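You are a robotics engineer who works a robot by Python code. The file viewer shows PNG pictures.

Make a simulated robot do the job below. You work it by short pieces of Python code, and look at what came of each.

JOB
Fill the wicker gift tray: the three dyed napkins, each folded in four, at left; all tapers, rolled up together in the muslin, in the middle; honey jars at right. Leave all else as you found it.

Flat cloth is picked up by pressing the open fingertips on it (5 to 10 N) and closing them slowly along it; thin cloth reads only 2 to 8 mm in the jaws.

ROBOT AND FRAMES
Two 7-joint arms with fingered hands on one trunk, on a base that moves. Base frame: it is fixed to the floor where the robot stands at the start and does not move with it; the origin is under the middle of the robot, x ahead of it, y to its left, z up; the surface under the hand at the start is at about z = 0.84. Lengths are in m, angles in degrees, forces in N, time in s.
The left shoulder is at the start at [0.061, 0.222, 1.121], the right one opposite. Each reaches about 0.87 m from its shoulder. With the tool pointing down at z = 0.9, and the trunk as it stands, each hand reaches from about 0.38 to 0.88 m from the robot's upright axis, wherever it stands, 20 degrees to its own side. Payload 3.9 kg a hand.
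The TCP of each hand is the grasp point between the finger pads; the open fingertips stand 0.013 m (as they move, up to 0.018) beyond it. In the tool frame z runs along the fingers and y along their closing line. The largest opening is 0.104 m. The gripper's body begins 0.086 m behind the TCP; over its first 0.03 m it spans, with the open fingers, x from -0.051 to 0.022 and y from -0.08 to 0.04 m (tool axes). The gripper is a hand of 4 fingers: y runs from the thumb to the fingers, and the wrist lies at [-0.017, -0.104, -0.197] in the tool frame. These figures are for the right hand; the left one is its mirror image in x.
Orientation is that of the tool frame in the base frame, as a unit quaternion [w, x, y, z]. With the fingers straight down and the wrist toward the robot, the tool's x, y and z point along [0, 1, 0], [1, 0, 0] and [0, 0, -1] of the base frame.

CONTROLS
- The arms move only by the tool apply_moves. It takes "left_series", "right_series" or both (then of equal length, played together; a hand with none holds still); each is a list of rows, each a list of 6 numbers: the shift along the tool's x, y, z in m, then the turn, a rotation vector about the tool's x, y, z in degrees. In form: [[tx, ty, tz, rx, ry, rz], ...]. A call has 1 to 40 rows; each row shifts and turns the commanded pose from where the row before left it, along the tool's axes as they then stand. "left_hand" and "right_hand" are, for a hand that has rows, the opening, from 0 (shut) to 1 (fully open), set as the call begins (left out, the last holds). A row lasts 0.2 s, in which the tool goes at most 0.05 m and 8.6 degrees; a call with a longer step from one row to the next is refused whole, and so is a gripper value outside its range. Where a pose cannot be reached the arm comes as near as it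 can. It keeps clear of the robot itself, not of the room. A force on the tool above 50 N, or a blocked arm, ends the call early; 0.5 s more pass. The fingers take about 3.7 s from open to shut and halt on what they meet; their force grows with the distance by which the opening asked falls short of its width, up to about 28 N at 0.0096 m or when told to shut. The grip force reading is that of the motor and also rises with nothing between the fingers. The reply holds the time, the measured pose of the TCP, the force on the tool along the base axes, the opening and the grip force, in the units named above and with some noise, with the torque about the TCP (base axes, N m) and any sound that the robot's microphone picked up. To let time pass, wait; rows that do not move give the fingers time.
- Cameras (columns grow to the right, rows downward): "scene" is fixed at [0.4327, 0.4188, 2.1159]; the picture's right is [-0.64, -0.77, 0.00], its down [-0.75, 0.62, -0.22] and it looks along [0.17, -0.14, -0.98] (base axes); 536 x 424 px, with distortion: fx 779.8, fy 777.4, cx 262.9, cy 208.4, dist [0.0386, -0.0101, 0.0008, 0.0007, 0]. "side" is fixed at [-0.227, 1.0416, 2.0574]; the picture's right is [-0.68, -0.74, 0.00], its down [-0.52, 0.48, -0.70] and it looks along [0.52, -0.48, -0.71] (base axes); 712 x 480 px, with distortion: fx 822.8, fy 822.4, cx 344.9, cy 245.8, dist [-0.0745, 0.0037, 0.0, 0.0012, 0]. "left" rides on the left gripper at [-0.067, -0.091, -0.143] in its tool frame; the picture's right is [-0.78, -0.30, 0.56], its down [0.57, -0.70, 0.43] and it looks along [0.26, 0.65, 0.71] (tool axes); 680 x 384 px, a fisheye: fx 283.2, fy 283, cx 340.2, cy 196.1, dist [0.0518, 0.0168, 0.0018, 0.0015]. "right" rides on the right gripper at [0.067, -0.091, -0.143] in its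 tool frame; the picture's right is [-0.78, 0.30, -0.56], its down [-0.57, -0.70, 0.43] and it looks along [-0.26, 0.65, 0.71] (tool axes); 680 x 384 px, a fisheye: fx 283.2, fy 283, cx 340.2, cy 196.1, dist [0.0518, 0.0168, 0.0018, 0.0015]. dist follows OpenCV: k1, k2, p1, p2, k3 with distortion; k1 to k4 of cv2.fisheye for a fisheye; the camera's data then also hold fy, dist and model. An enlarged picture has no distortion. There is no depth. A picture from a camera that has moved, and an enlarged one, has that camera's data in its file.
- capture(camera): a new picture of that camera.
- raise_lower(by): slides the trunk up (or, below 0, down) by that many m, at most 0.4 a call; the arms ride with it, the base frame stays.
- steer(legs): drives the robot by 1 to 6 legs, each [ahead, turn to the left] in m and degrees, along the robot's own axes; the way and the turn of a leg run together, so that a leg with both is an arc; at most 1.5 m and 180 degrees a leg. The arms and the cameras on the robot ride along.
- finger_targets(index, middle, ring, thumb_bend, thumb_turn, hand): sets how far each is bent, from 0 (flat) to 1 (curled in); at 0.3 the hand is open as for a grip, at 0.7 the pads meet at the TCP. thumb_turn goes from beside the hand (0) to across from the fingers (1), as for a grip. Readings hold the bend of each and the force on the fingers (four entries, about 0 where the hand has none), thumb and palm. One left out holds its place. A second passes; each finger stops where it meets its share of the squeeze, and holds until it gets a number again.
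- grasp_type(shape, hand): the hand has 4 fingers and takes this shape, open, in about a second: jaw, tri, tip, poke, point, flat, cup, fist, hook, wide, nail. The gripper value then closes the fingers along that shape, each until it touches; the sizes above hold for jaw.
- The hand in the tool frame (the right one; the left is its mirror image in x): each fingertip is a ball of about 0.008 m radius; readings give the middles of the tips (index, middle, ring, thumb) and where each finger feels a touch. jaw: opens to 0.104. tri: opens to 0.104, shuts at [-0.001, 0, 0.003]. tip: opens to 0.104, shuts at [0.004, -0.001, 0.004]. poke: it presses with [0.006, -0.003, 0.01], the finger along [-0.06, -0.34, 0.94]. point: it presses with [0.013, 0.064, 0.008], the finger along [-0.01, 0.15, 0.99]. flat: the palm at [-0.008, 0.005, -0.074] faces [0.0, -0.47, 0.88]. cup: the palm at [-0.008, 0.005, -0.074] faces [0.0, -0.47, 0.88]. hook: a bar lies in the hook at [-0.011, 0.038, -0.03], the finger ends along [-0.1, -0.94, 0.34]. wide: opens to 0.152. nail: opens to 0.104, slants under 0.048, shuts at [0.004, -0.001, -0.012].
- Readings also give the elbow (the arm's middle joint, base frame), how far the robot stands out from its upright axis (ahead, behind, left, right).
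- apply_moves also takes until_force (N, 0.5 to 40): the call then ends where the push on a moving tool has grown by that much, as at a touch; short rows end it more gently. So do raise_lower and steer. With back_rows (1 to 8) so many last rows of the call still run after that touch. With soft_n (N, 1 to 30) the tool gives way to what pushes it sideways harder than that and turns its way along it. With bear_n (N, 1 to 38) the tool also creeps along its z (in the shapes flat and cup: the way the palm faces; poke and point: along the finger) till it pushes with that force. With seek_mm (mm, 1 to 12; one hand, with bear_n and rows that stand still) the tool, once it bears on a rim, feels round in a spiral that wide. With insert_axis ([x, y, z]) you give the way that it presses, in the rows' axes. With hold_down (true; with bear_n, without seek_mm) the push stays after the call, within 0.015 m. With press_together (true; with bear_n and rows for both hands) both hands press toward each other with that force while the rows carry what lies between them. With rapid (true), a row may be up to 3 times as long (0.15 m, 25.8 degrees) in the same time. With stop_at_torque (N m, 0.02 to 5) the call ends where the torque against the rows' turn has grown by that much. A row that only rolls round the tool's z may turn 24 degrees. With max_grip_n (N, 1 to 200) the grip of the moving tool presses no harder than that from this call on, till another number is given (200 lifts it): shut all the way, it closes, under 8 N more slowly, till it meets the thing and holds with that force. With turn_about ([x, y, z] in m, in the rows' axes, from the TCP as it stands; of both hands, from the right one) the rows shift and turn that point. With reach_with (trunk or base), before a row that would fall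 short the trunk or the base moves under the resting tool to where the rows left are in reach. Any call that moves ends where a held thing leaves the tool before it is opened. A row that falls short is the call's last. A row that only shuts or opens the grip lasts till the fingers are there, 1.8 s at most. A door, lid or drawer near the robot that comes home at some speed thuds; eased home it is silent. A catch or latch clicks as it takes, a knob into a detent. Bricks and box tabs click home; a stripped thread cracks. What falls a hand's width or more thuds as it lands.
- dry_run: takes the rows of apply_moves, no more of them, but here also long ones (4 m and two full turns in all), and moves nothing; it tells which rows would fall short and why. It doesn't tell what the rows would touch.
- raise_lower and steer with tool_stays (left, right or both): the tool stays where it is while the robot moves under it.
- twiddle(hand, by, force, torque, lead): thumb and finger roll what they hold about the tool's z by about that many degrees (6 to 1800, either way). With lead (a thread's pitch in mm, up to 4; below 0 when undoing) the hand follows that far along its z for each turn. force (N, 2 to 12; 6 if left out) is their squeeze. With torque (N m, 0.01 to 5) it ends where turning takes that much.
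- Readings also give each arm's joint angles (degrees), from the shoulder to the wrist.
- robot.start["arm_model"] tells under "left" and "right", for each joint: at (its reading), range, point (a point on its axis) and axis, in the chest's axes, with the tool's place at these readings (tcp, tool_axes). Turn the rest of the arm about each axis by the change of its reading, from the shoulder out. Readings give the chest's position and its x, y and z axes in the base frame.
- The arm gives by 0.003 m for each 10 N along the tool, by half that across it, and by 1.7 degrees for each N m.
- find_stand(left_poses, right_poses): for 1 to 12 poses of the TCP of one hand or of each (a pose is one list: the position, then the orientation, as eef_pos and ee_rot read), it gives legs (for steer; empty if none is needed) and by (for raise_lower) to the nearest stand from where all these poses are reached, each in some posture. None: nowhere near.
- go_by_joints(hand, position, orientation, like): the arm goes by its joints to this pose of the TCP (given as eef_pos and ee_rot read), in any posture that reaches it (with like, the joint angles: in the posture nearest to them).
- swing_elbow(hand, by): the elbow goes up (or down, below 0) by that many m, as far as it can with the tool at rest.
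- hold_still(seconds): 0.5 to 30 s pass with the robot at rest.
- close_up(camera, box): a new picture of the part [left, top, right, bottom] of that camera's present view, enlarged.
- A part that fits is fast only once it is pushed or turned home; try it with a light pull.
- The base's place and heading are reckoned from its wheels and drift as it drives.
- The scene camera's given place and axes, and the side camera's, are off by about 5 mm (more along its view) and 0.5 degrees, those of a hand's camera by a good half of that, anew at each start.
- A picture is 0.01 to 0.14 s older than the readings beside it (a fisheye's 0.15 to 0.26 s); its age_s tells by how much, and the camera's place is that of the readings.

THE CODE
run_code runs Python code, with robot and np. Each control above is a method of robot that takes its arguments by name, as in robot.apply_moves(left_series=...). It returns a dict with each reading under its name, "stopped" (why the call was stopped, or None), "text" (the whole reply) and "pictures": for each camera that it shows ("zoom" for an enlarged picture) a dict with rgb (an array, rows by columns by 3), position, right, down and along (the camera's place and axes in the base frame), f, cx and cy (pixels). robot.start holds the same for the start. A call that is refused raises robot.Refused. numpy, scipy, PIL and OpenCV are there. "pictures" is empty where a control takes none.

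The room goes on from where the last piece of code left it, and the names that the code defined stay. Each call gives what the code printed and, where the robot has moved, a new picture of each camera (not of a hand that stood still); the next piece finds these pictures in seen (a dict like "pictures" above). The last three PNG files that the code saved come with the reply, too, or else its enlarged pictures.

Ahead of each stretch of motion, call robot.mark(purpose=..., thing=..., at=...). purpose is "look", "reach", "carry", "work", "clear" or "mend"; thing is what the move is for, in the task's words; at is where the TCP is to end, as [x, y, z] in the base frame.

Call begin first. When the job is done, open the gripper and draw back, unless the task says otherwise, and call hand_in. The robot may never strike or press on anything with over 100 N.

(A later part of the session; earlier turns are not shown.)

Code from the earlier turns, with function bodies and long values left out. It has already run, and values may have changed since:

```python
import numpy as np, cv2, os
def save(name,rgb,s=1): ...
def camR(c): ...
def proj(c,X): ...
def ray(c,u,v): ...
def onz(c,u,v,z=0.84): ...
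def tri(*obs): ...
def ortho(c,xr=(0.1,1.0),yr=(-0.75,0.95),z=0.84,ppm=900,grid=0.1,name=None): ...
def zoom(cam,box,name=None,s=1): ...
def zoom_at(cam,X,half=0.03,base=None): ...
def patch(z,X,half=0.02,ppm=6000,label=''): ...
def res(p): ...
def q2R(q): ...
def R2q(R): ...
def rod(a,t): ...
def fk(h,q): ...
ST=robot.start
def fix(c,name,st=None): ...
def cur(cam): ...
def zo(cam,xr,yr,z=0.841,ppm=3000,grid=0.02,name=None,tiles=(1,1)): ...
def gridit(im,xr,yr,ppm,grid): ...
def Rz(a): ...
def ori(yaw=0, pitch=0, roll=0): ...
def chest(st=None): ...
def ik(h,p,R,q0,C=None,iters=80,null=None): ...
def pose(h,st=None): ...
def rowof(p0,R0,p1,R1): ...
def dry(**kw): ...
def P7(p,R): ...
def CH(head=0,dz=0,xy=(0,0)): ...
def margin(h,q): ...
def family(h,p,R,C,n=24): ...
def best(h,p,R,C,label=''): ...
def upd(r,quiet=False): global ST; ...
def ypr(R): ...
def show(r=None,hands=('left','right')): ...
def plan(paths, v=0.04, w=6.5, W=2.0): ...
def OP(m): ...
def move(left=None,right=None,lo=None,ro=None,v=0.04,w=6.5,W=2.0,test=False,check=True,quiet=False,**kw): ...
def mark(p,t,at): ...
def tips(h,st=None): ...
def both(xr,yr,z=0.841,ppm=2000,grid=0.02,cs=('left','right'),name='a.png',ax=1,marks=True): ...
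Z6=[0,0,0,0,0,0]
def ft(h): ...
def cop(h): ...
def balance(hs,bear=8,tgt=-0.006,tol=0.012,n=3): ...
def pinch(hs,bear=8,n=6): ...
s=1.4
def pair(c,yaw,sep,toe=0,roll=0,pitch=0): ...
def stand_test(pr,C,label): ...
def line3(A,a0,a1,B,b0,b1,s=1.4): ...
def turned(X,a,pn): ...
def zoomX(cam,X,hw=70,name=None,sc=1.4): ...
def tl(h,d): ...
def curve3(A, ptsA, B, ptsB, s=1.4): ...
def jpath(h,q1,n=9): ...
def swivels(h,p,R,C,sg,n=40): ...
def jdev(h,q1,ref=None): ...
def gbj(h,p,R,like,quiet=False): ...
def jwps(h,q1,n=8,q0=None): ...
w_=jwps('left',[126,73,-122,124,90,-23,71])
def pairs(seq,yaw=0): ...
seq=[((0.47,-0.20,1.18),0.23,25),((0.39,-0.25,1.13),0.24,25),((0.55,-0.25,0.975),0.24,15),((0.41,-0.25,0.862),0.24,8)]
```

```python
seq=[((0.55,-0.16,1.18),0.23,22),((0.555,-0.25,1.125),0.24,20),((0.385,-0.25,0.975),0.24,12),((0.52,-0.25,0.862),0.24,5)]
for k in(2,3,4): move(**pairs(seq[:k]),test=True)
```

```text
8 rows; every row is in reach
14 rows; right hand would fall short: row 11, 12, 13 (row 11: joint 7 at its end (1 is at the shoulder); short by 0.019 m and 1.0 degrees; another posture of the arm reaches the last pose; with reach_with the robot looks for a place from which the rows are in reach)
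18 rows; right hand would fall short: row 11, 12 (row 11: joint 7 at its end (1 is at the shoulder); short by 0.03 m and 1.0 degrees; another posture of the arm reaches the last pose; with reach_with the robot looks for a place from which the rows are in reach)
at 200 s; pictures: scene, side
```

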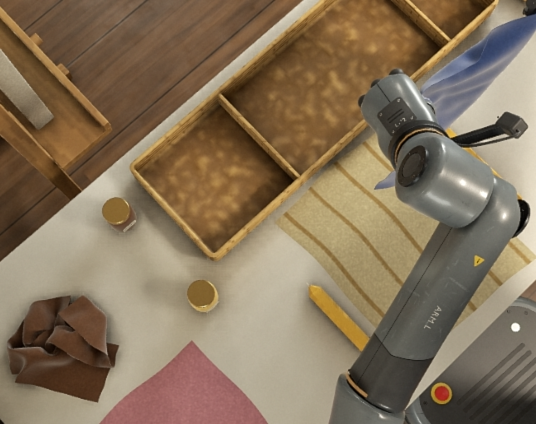

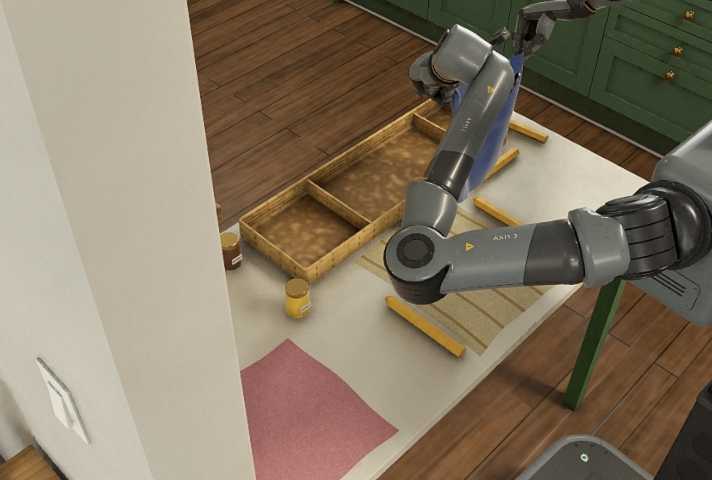

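```python
for toe,rl in[(-15,10),(0,0),(-10,0)]:
    seq=[((0.55,-0.16,1.18),0.23,22),((0.555,-0.25,1.125),0.24,15),((0.385,-0.25,0.975),0.24,rl,{'toe':toe}),((0.52,-0.25,0.862),0.24,0)]
    print(toe,rl,end=' '); move(**pairs(seq),test=True)
for hd in(-35,):
    C=CH(hd,0.16)
    stand_test(pair((0.555,-0.25,1.125),0,0.24,0,15),C,'hi'); stand_test(pair((0.385,-0.25,0.975),0,0.24,0,5),C,'mid'); stand_test(pair((0.52,-0.25,0.862),0,0.24,0,0),C,'end')
```

```text
-15 10 18 rows; every row is in reach
0 0 18 rows; every row is in reach
-10 0 18 rows; every row is in reach
hi left m 8 [  26   52  -22  136   30 -105   89] elb [0.42 0.23 1.13]
hi right m 0 [  57   12   -5   65 -136   85  172] elb [ 0.15 -0.39  1.15]
mid left m 6 [-27 -17 -43 130 -55 -86  46] elb [0.05 0.11 1.03]
mid right m 4 [  38   57  -42  104 -116   56 -168] elb [-0.05 -0.5   1.17]
end left m 30 [  0  15 -31 108 -21 -85  67] elb [0.24 0.18 1.  ]
end right m 4 [  85   31 -117   62  -75   14 -168] elb [ 0.15 -0.44  1.27]
at 200 s; pictures: scene, side
```

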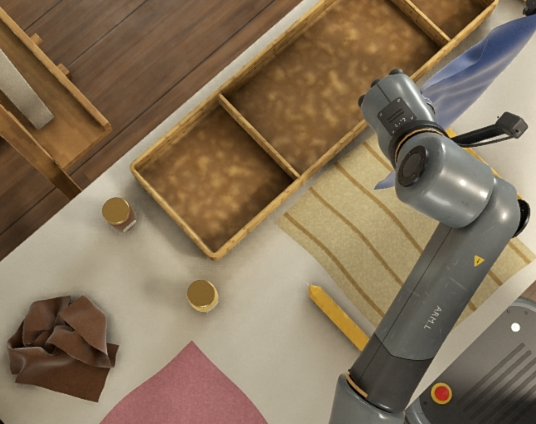

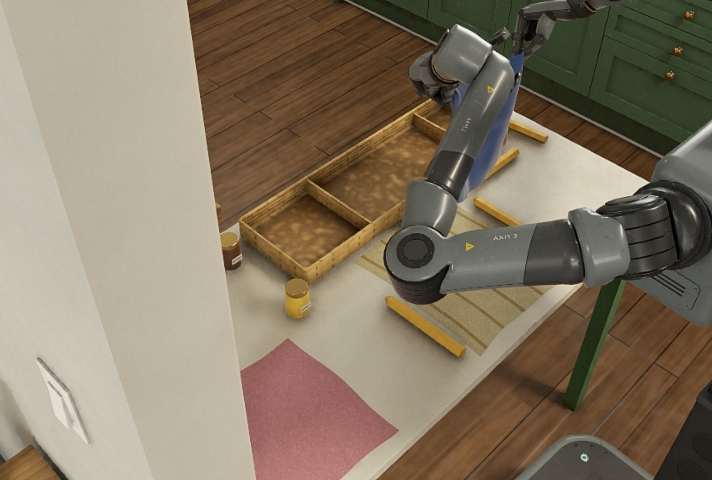

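```python
mark('work','blue napkin',(0.55,-0.13,1.15))
move(**pairs([((0.55,-0.16,1.185),0.225,18),((0.55,-0.25,1.15),0.24,10)]),v=0.03)
upd(robot.hold_still(seconds=1.0))
zr=fix(zoom('right',[60,120,420,384],'a.png',1.4),'right'); zl=fix(zoom('left',[290,90,650,384],'b.png',1.4),'left'); zd=fix(zoom('side',[470,40,640,230],'c.png',1.5),'side')
```

```text
t 202.8 stopped: None base [-0.0, 0.0014, 0.1] chest z 1.2785
  left [ 0.5503 -0.1296  1.148 ] ypr [-0.1 -0.2 -9.9] F [-0.3  0.9 -0.1] open 0.0 grip 27.6 ff [0.0, 0.0, 0.0, 0.0, 0.0, 0.0] 
      q [ 75  25 -62 105  43 -92  90] elbow [0.37 0.25 1.24]
  right [ 0.5496 -0.3701  1.1502] ypr [-0.1  0.2  9.8] F [-0.1  0.3  0.1] open 0.0 grip 27.9 ff [0.0, 0.0, 0.0, 0.0, 0.0, 0.0] 
      q [  43  107  -47   99  -69   46 -171] elbow [ 0.11 -0.5   1.37]
  | left joints allow a turn about the tool's z of: [160.0, -100.0]
  | right joints allow a turn about the tool's z of: [350.0, 0.0]
t 204.2 stopped: None base [-0.0, 0.0014, 0.1] chest z 1.2785
  left [ 0.5495 -0.1295  1.1485] ypr [-0.1 -0.2 -9.8] F [ 0.2  0.6 -0.2] open 0.0 grip 28.2 ff [0.0, 0.0, 0.0, 0.0, 0.0, 0.0] 
      q [ 75  25 -62 105  43 -92  90] elbow [0.37 0.25 1.24]
  right [ 0.5495 -0.3701  1.1502] ypr [-0.1  0.3  9.7] F [-0.2  0.4  0. ] open 0.0 grip 28.2 ff [0.0, 0.0, 0.0, 0.1, 0.0, 0.1] 
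      q [  43  107  -47  100  -69   46 -171] elbow [ 0.11 -0.5   1.37]
at 204 s; pictures: scene, right, left, side, a.png, b.png, c.png
```

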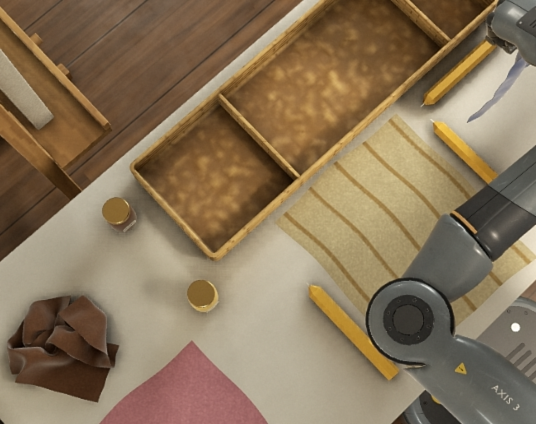

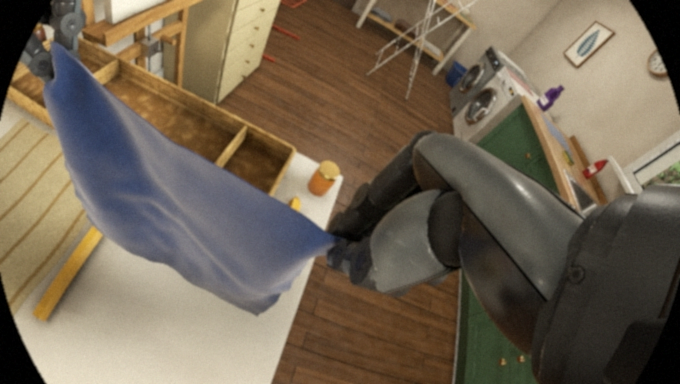

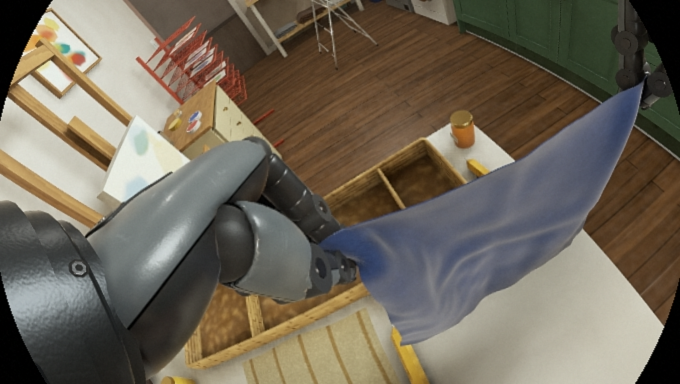

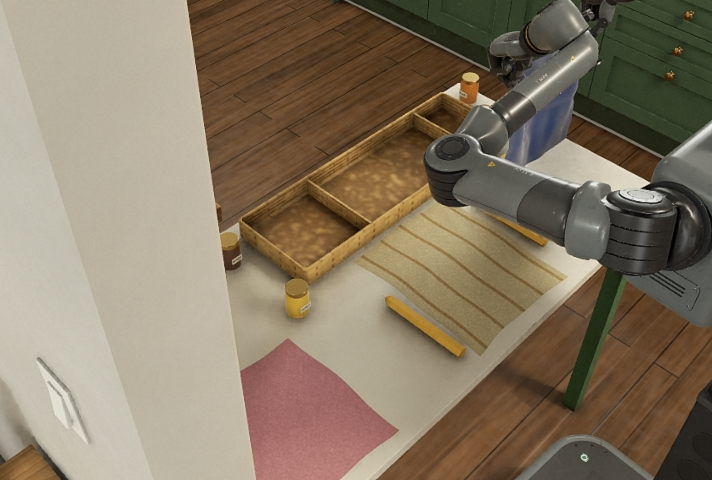

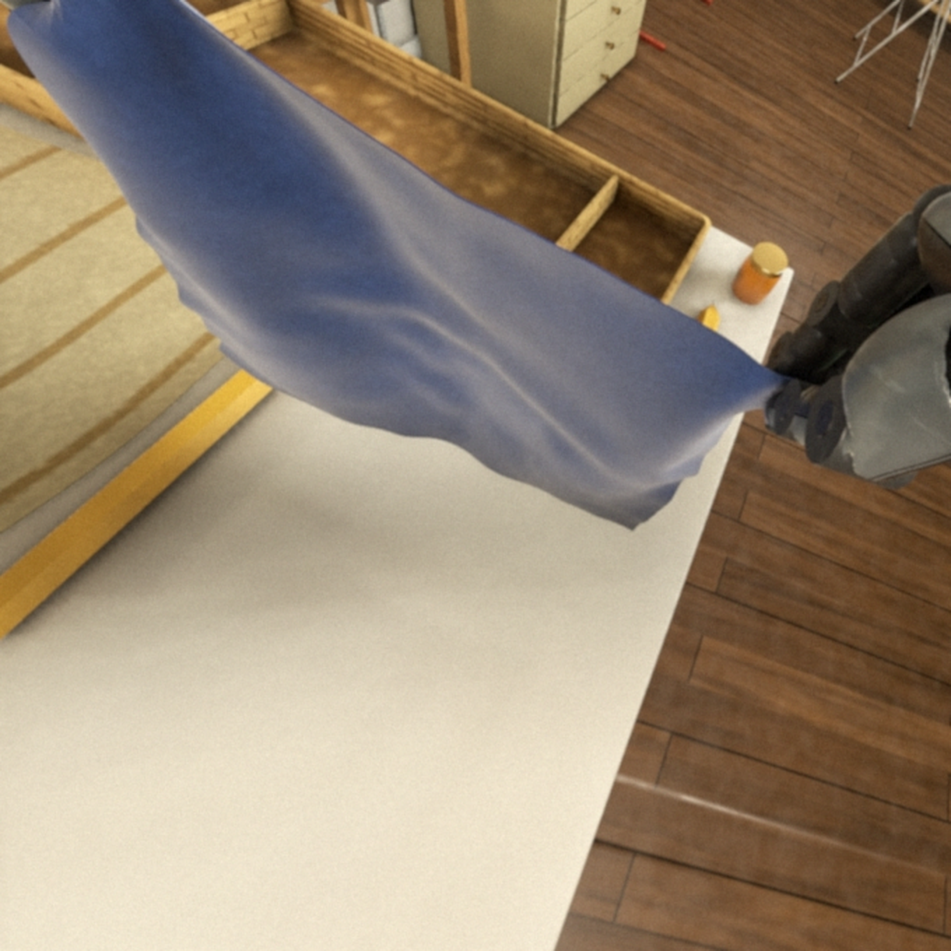

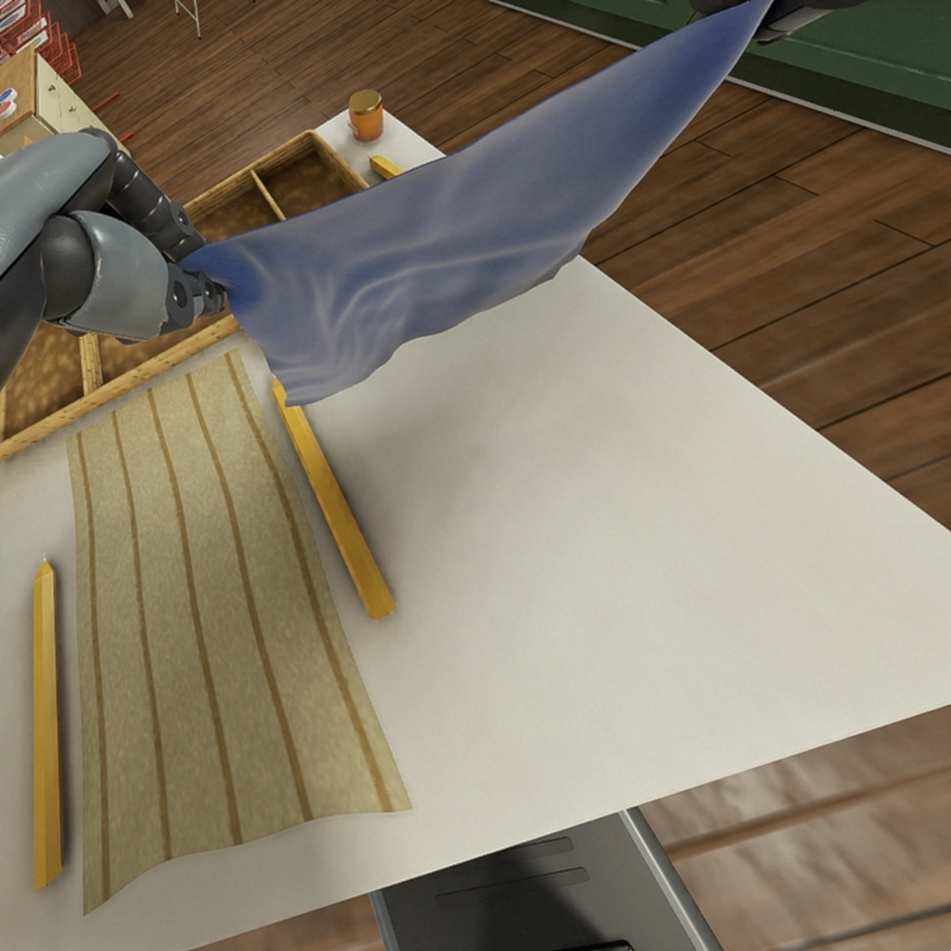

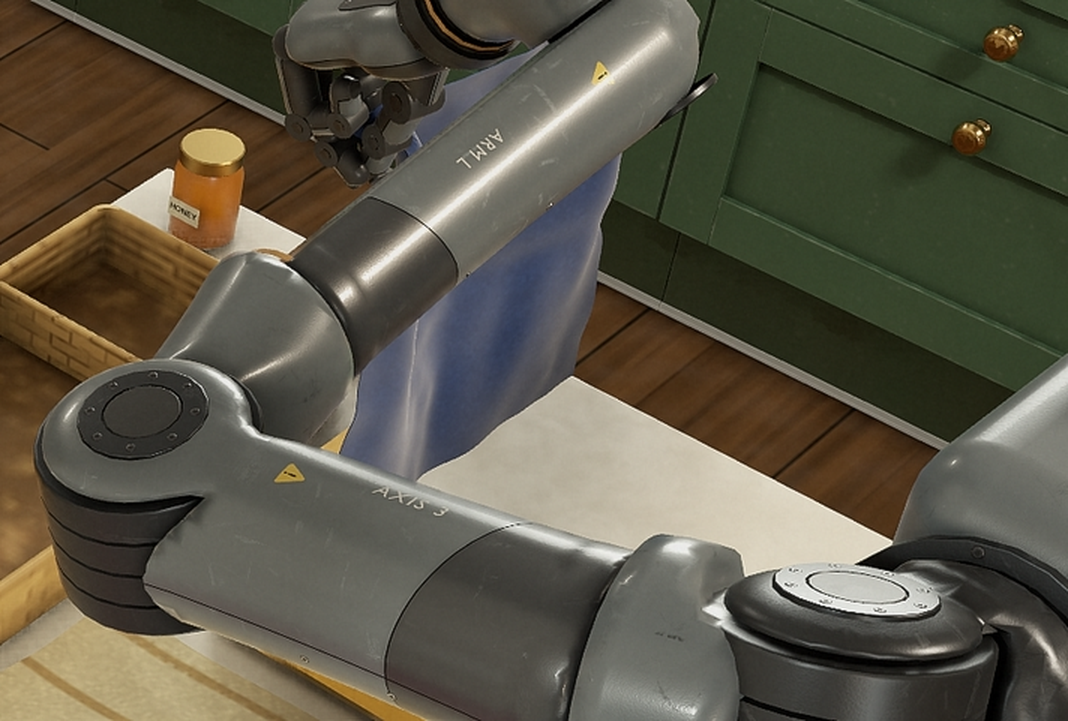

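```python
sc=cur('scene')
print('BL',*tri((zl,285/s,405/s),(zr,222/s,350/s)),*tri((zl,285/s,405/s),(sc,467,124)))
print('BR',*tri((zl,582/s,253/s),(zr,635/s,528/s)),*tri((zd,572/1.5,375/1.5),(zr,635/s,528/s)))
```

```text
BL [ 0.5233 -0.1001  0.9324] [0.004, 0.004] [ 0.5242 -0.0963  0.9112] [0.0017, 0.0017]
BR [ 0.5241 -0.3585  0.9727] [0.0028, 0.0028] [ 0.5415 -0.3669  0.8899] [0.0026, 0.0026]
at 204 s; pictures: none, as the robot has not moved
```

```python
mark('work','blue napkin',(0.385,-0.147,0.965))
seq=[((0.562,-0.267,1.12),0.243,8),((0.47,-0.267,1.035),0.243,4,{'toe':-5}),((0.383,-0.267,0.962),0.243,0,{'toe':-8})]
if move(**pairs(seq),test=True):
    move(**pairs(seq),v=0.02)
    both((0.30,0.62),(-0.44,-0.06),ppm=2000)
```

```text
9 rows; every row is in reach
t 207.6 stopped: None base [-0.0, 0.0014, 0.1] chest z 1.2788
  left [ 0.3827 -0.1457  0.9621] ypr [7.9 0.2 0.3] F [-0.1  0.2  0. ] open 0.0 grip 27.9 ff [0.0, 0.0, 0.1, 0.0, 0.0, 0.0] 
      q [  67   12  -89  112   31 -106  120] elbow [0.35 0.2  1.17]
  right [ 0.3831 -0.388   0.961 ] ypr [-8.1 -0.1  0.4] F [-0.2  0.4  0.2] open 0.0 grip 28.2 ff [0.0, 0.0, 0.0, 0.0, 0.1, 0.0] 
      q [  28  123  -62  130 -131   22 -110] elbow [ 0.07 -0.48  1.41]
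  | left joints allow a turn about the tool's z of: [100.0, -50.0]
  | right joints allow a turn about the tool's z of: [320.0, 0.0]
at 208 s; pictures: scene, right, left, side, a.png
```

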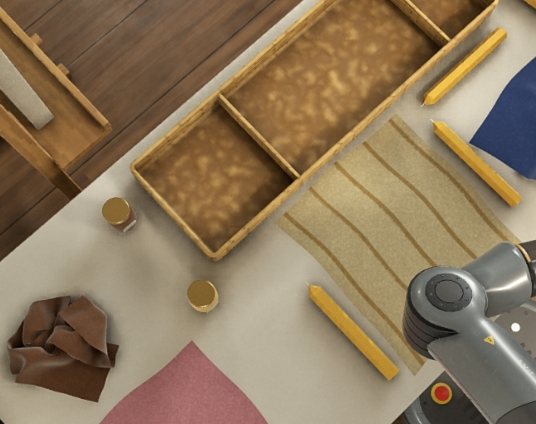

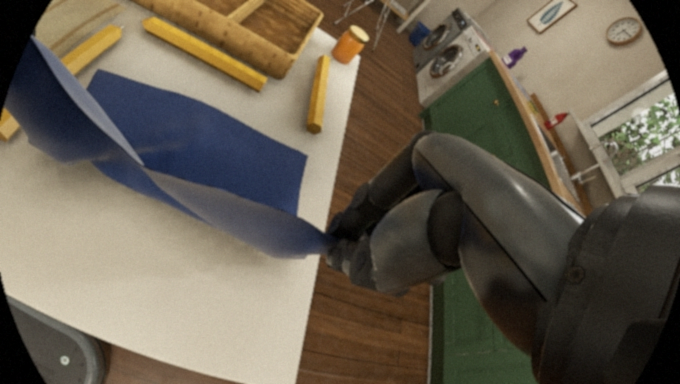

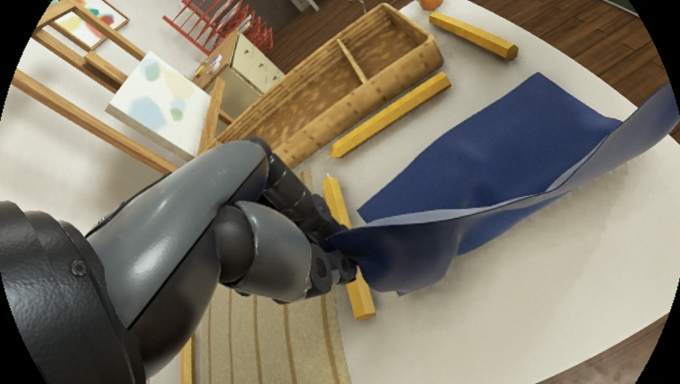

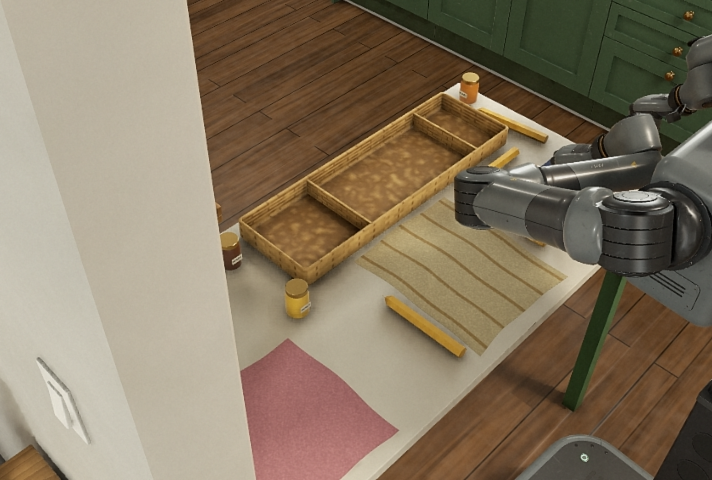

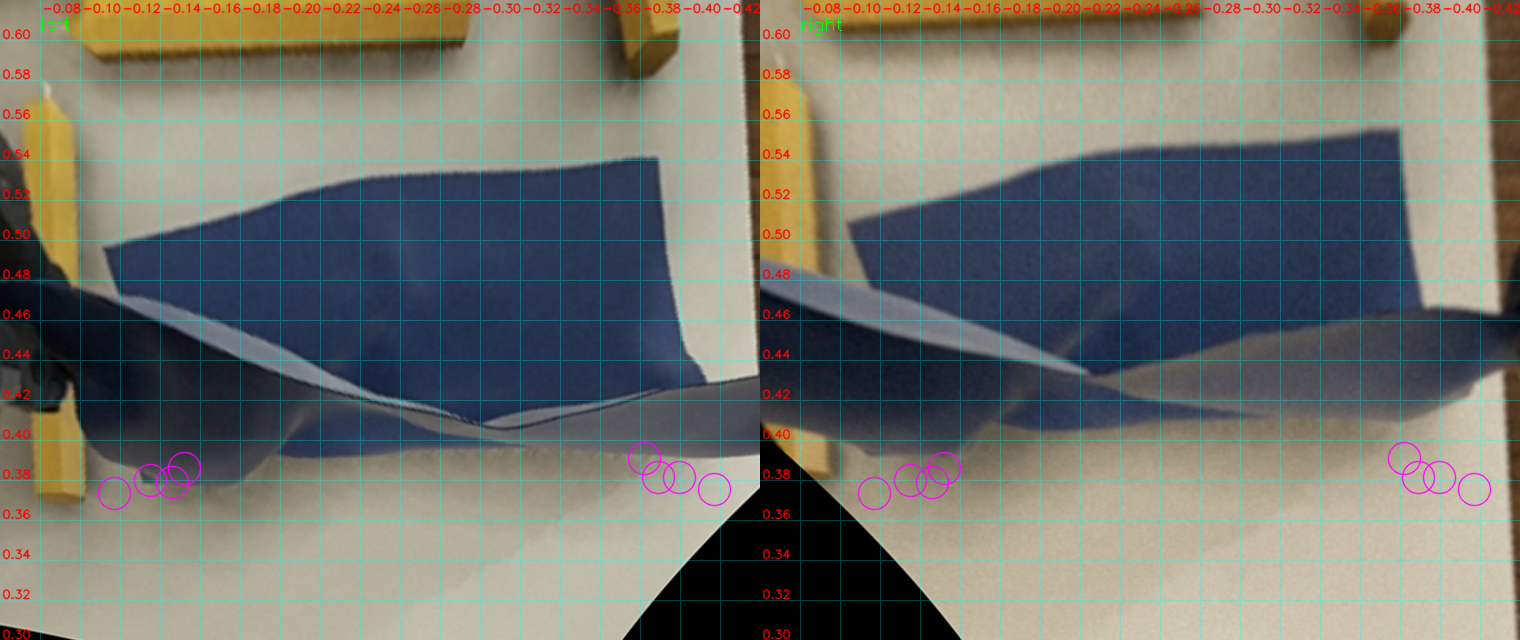

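```python
import inspect
show(None)
both((0.33,0.62),(-0.45,-0.05),ppm=1700)
zoomX('scene',np.array([0.45,-0.25,0.87]),110,'b.png')
zoomX('side',np.array([0.45,-0.25,0.87]),90,'c.png')
```

```text
t 207.6 stopped: None base [-0.0, 0.0014, 0.1] chest z 1.2788
  left [ 0.3827 -0.1457  0.9621] ypr [7.9 0.2 0.3] F [-0.1  0.2  0. ] open 0.0 grip 27.9 ff [0.0, 0.0, 0.1, 0.0, 0.0, 0.0] 
      q [  67   12  -89  112   31 -106  120] elbow [0.35 0.2  1.17]
  right [ 0.3831 -0.388   0.961 ] ypr [-8.1 -0.1  0.4] F [-0.2  0.4  0.2] open 0.0 grip 28.2 ff [0.0, 0.0, 0.0, 0.0, 0.1, 0.0] 
      q [  28  123  -62  130 -131   22 -110] elbow [ 0.07 -0.48  1.41]
  | left joints allow a turn about the tool's z of: [100.0, -50.0]
  | right joints allow a turn about the tool's z of: [320.0, 0.0]
at 208 s; pictures: a.png, b.png, c.png
```

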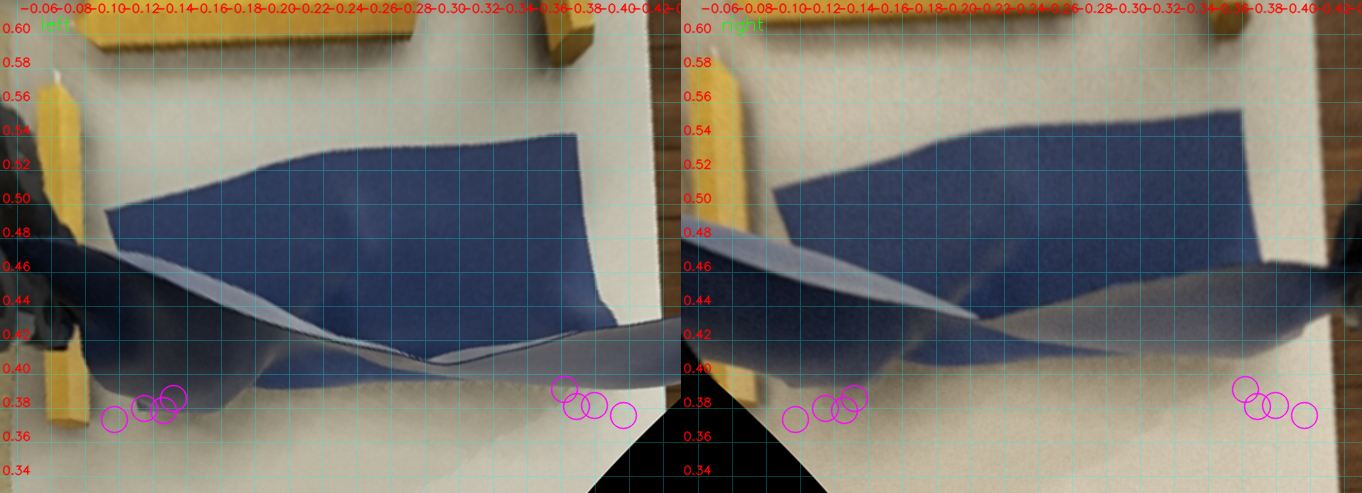

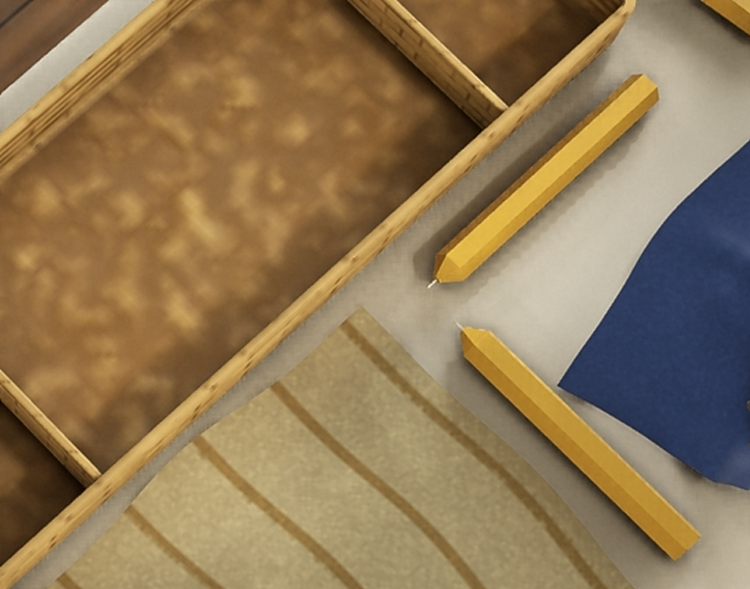

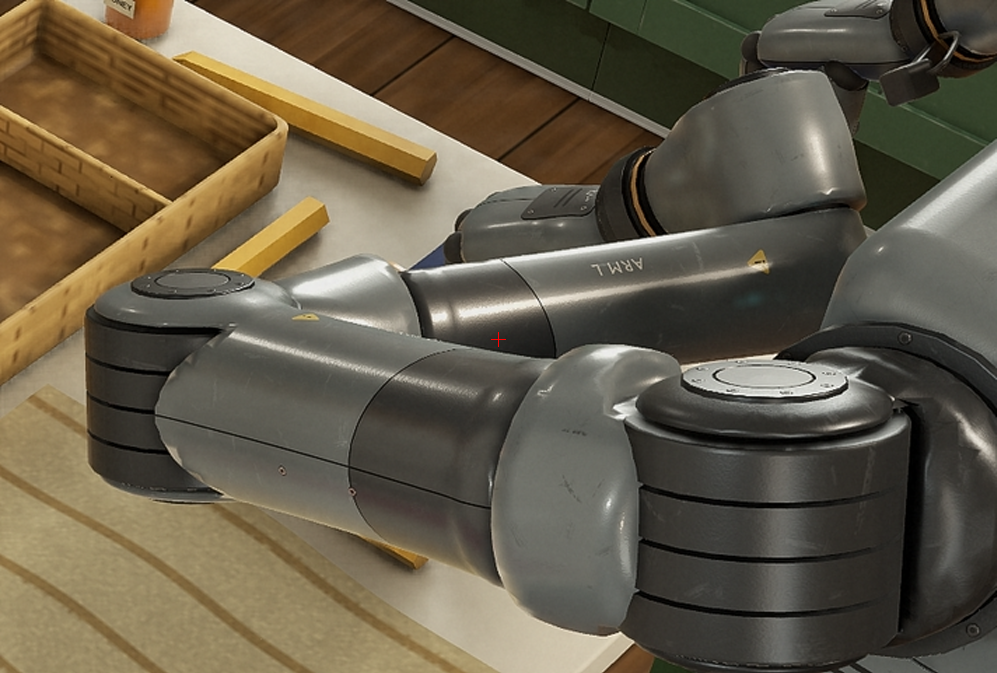

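```python
L=cur('left');Rr_=cur('right')
save('a.png',np.concatenate([cv2.resize(L['rgb'].astype(np.uint8),None,fx=1.6,fy=1.6,interpolation=cv2.INTER_CUBIC),cv2.resize(Rr_['rgb'].astype(np.uint8),None,fx=1.6,fy=1.6,interpolation=cv2.INTER_CUBIC)],0))
zl=zoomX('left',pose('left')[0],80,'b.png'); zr=zoomX('right',pose('right')[0],80,'c.png')
```

```text
at 208 s; pictures: a.png, b.png, c.png
```

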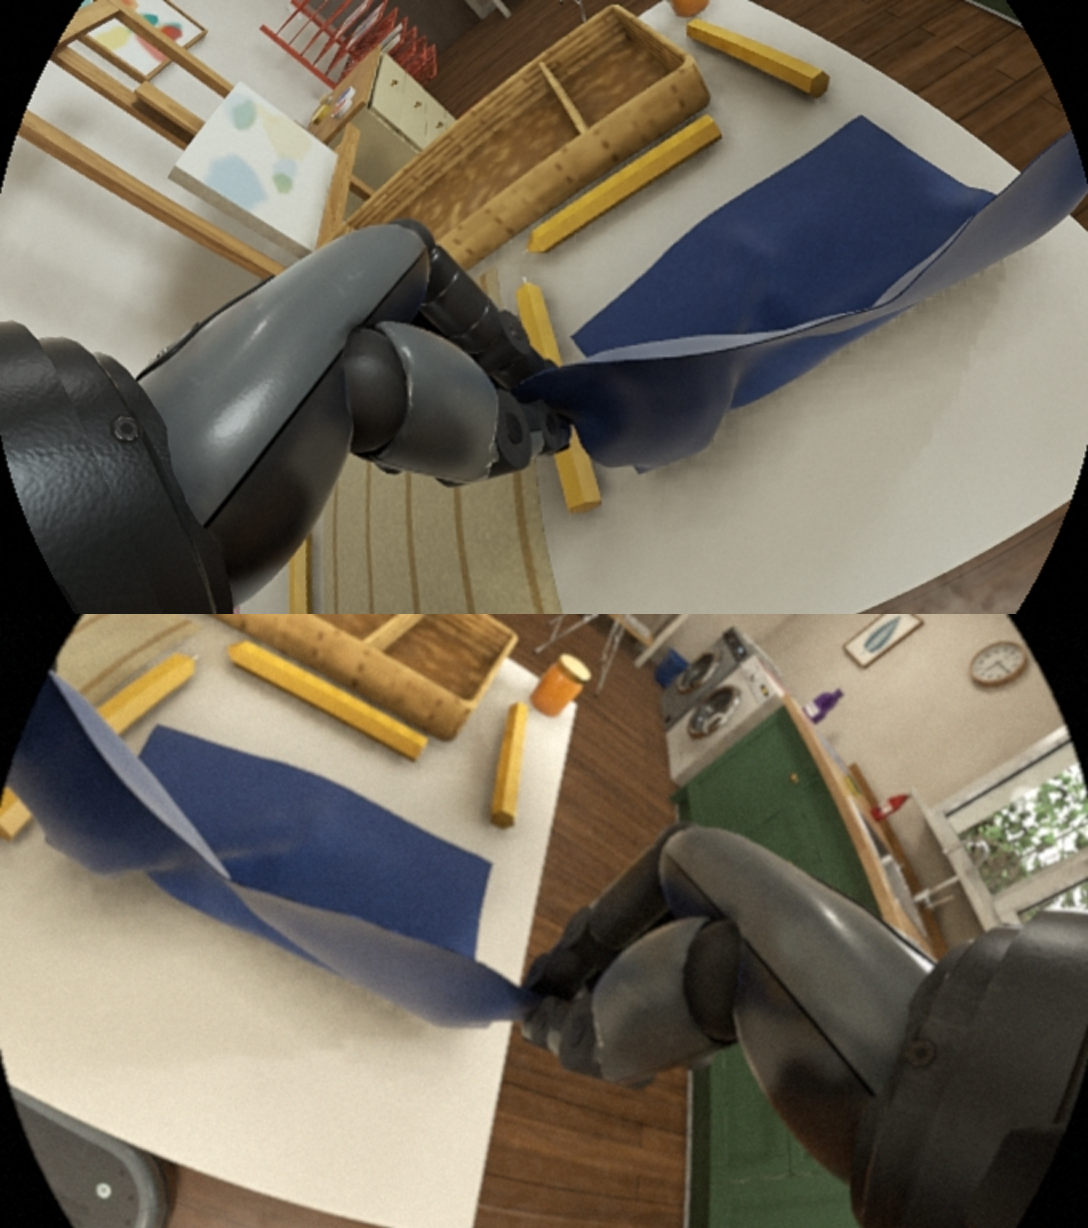

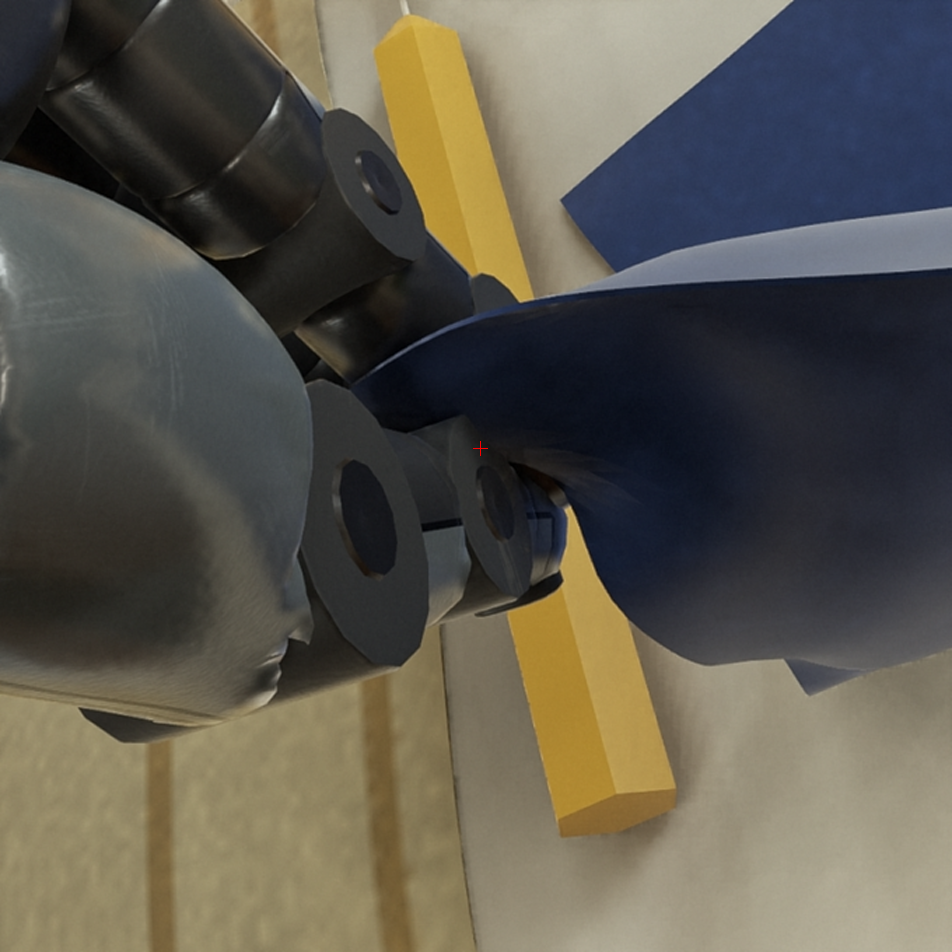

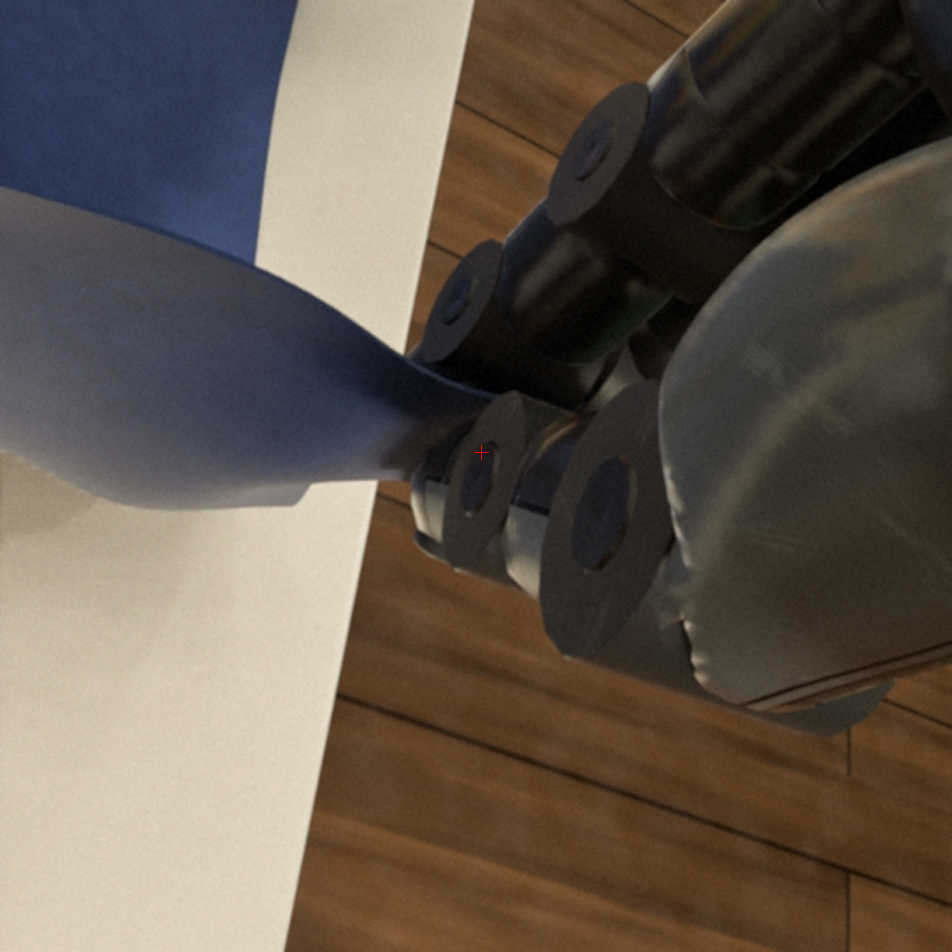

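```python
print(np.round(tips('left')-pose('left')[0],3))
seq=[((0.384,-0.268,0.948),0.245,0,dict(yaw=9,toe=-4)),((0.44,-0.259,0.928),0.246,0,dict(yaw=9,toe=-2,pitch=5)),((0.485,-0.252,0.893),0.246,0,dict(yaw=9,toe=-2,pitch=10)),((0.501,-0.249,0.868),0.246,0,dict(yaw=9,toe=-2,pitch=12))]
mark('work','fold the blue napkin in half',(0.501,-0.249,0.868))
r=move(**pairs(seq),v=0.018)
both((0.33,0.62),(-0.45,-0.05),ppm=1700)
```

```text
[[ 0.003 -0.006 -0.004]
 [-0.003  0.011 -0.004]
 [-0.009  0.029  0.064]
 [-0.004 -0.    -0.003]]
t 210.8 stopped: None base [-0.0, 0.0014, 0.1] chest z 1.279
  left [ 0.4822 -0.1267  0.8688] ypr [11.  11.8 -0.2] F [-0.4  0.2 -0.2] open 0.0 grip 28.1 ff [0.0, 0.1, 0.0, 0.0, 0.0, 0.0] 
      q [ 66  15 -91  90  40 -81 110] elbow [0.35 0.21 1.17]
  right [ 0.52   -0.371   0.8688] ypr [ 7.  11.9 -0.3] F [-0.2  0.5 -0.3] open 0.0 grip 27.8 ff [0.0, 0.1, 0.1, 0.0, 0.1, 0.0] 
      q [  33   81  -58   87  -99   38 -171] elbow [ 0.18 -0.49  1.24]
  | left joints allow a turn about the tool's z of: [70.0, -60.0]
  | right joints allow a turn about the tool's z of: [170.0, 0.0]
at 211 s; pictures: scene, right, left, side, a.png
```

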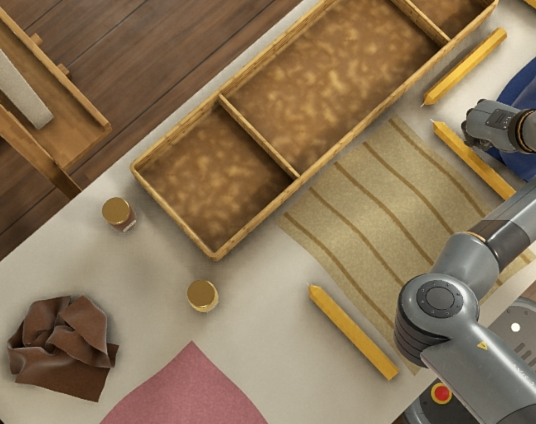

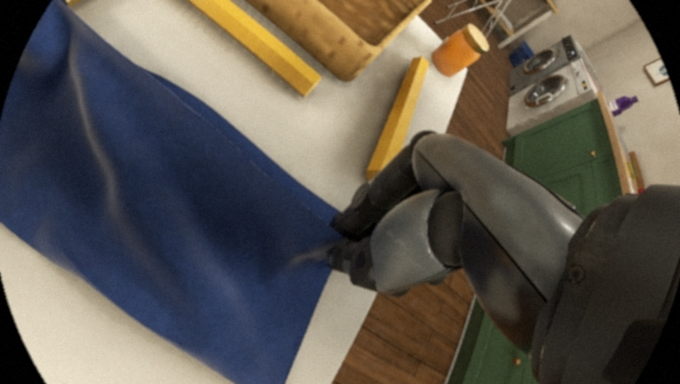

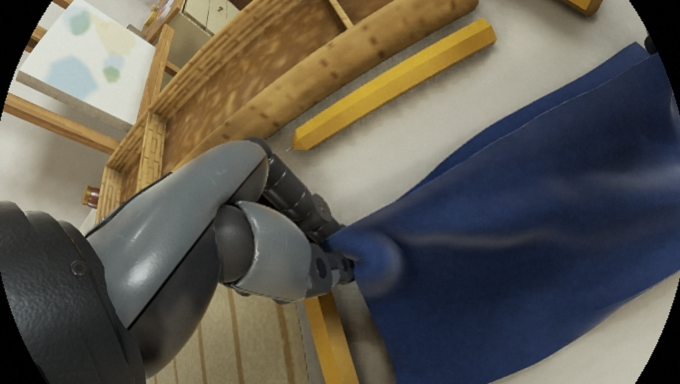

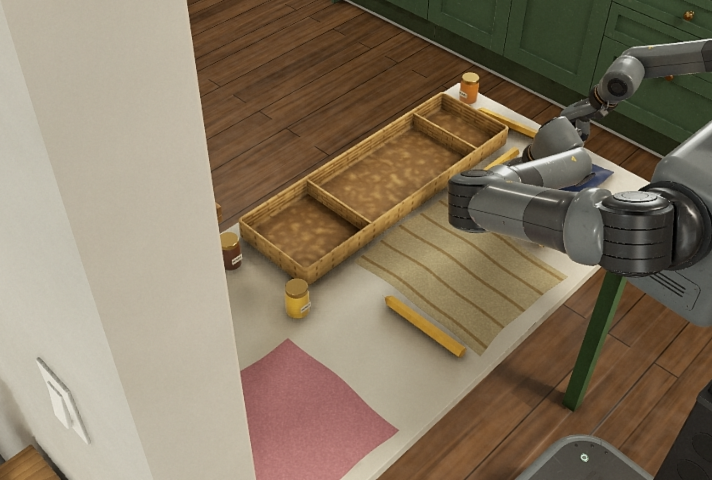

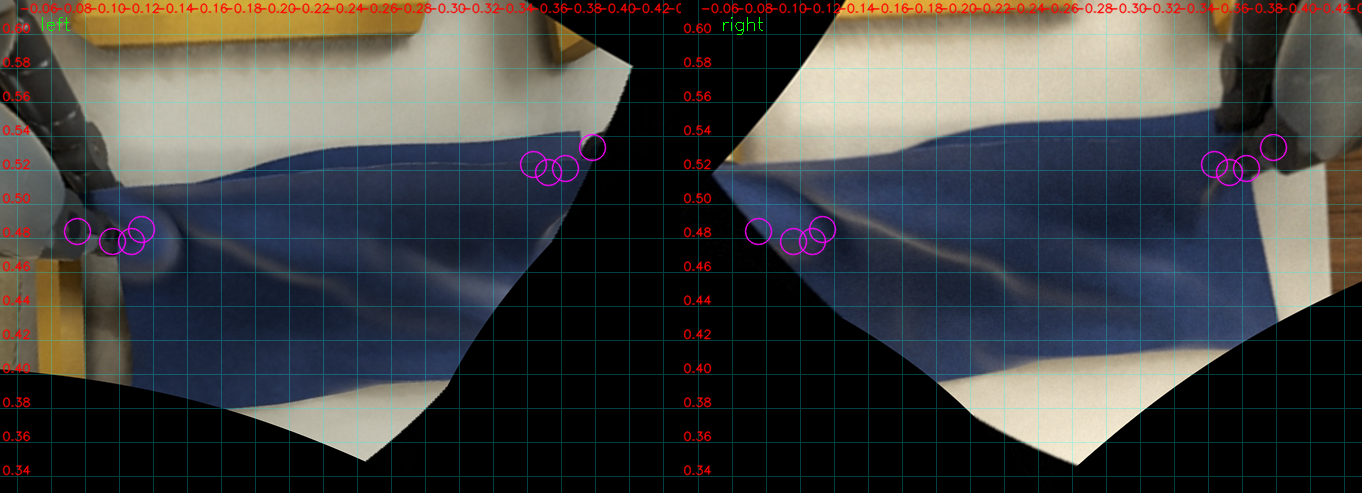

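```python
Rl=ori(11,12,0); Rr=ori(7,12,0)
r=move(left=[((0.487,-0.127,0.862),Rl)],right=[((0.530,-0.370,0.862),Rr)],v=0.008,quiet=True)
mark('clear','blue napkin',(0.53,-0.25,0.93))
r=upd(robot.apply_moves(left_series=[Z6]*3,right_series=[Z6]*3,left_hand=OP(0.016),right_hand=OP(0.016)),True)
r=move(left=[((0.508,-0.127,0.863),Rl,0.008),((0.515,-0.135,0.90),ori(11,5,0)),((0.48,-0.15,0.97),ori(8,0,0))],right=[((0.551,-0.370,0.863),Rr,0.008),((0.555,-0.368,0.90),ori(7,5,0)),((0.51,-0.36,0.97),ori(0,0,0))],v=0.025)
both((0.33,0.62),(-0.45,-0.05),ppm=1700)
```

```text
t 215.8 stopped: None base [-0.0, 0.0014, 0.1] chest z 1.2796
  left [ 0.4802 -0.1498  0.9696] ypr [ 7.9 -0.2 -0.1] F [-0.1  0.2  0.1] open 0.0168 grip 0.1 ff [0.0, 0.0, 0.1, 0.1, 0.0, 0.1] 
      q [ 75  15 -88 100  37 -92 113] elbow [0.37 0.2  1.21]
  right [ 0.5105 -0.3603  0.9703] ypr [0.1 0.2 0. ] F [-0.3  0.3 -0.2] open 0.0153 grip 0.1 ff [0.0, 0.0, 0.1, 0.0, 0.1, 0.0] 
      q [  52  101  -76  109 -108   30 -143] elbow [ 0.14 -0.5   1.34]
  | left joints allow a turn about the tool's z of: [90.0, -80.0]
  | right joints allow a turn about the tool's z of: [340.0, 0.0]
at 216 s; pictures: scene, right, left, side, a.png
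```

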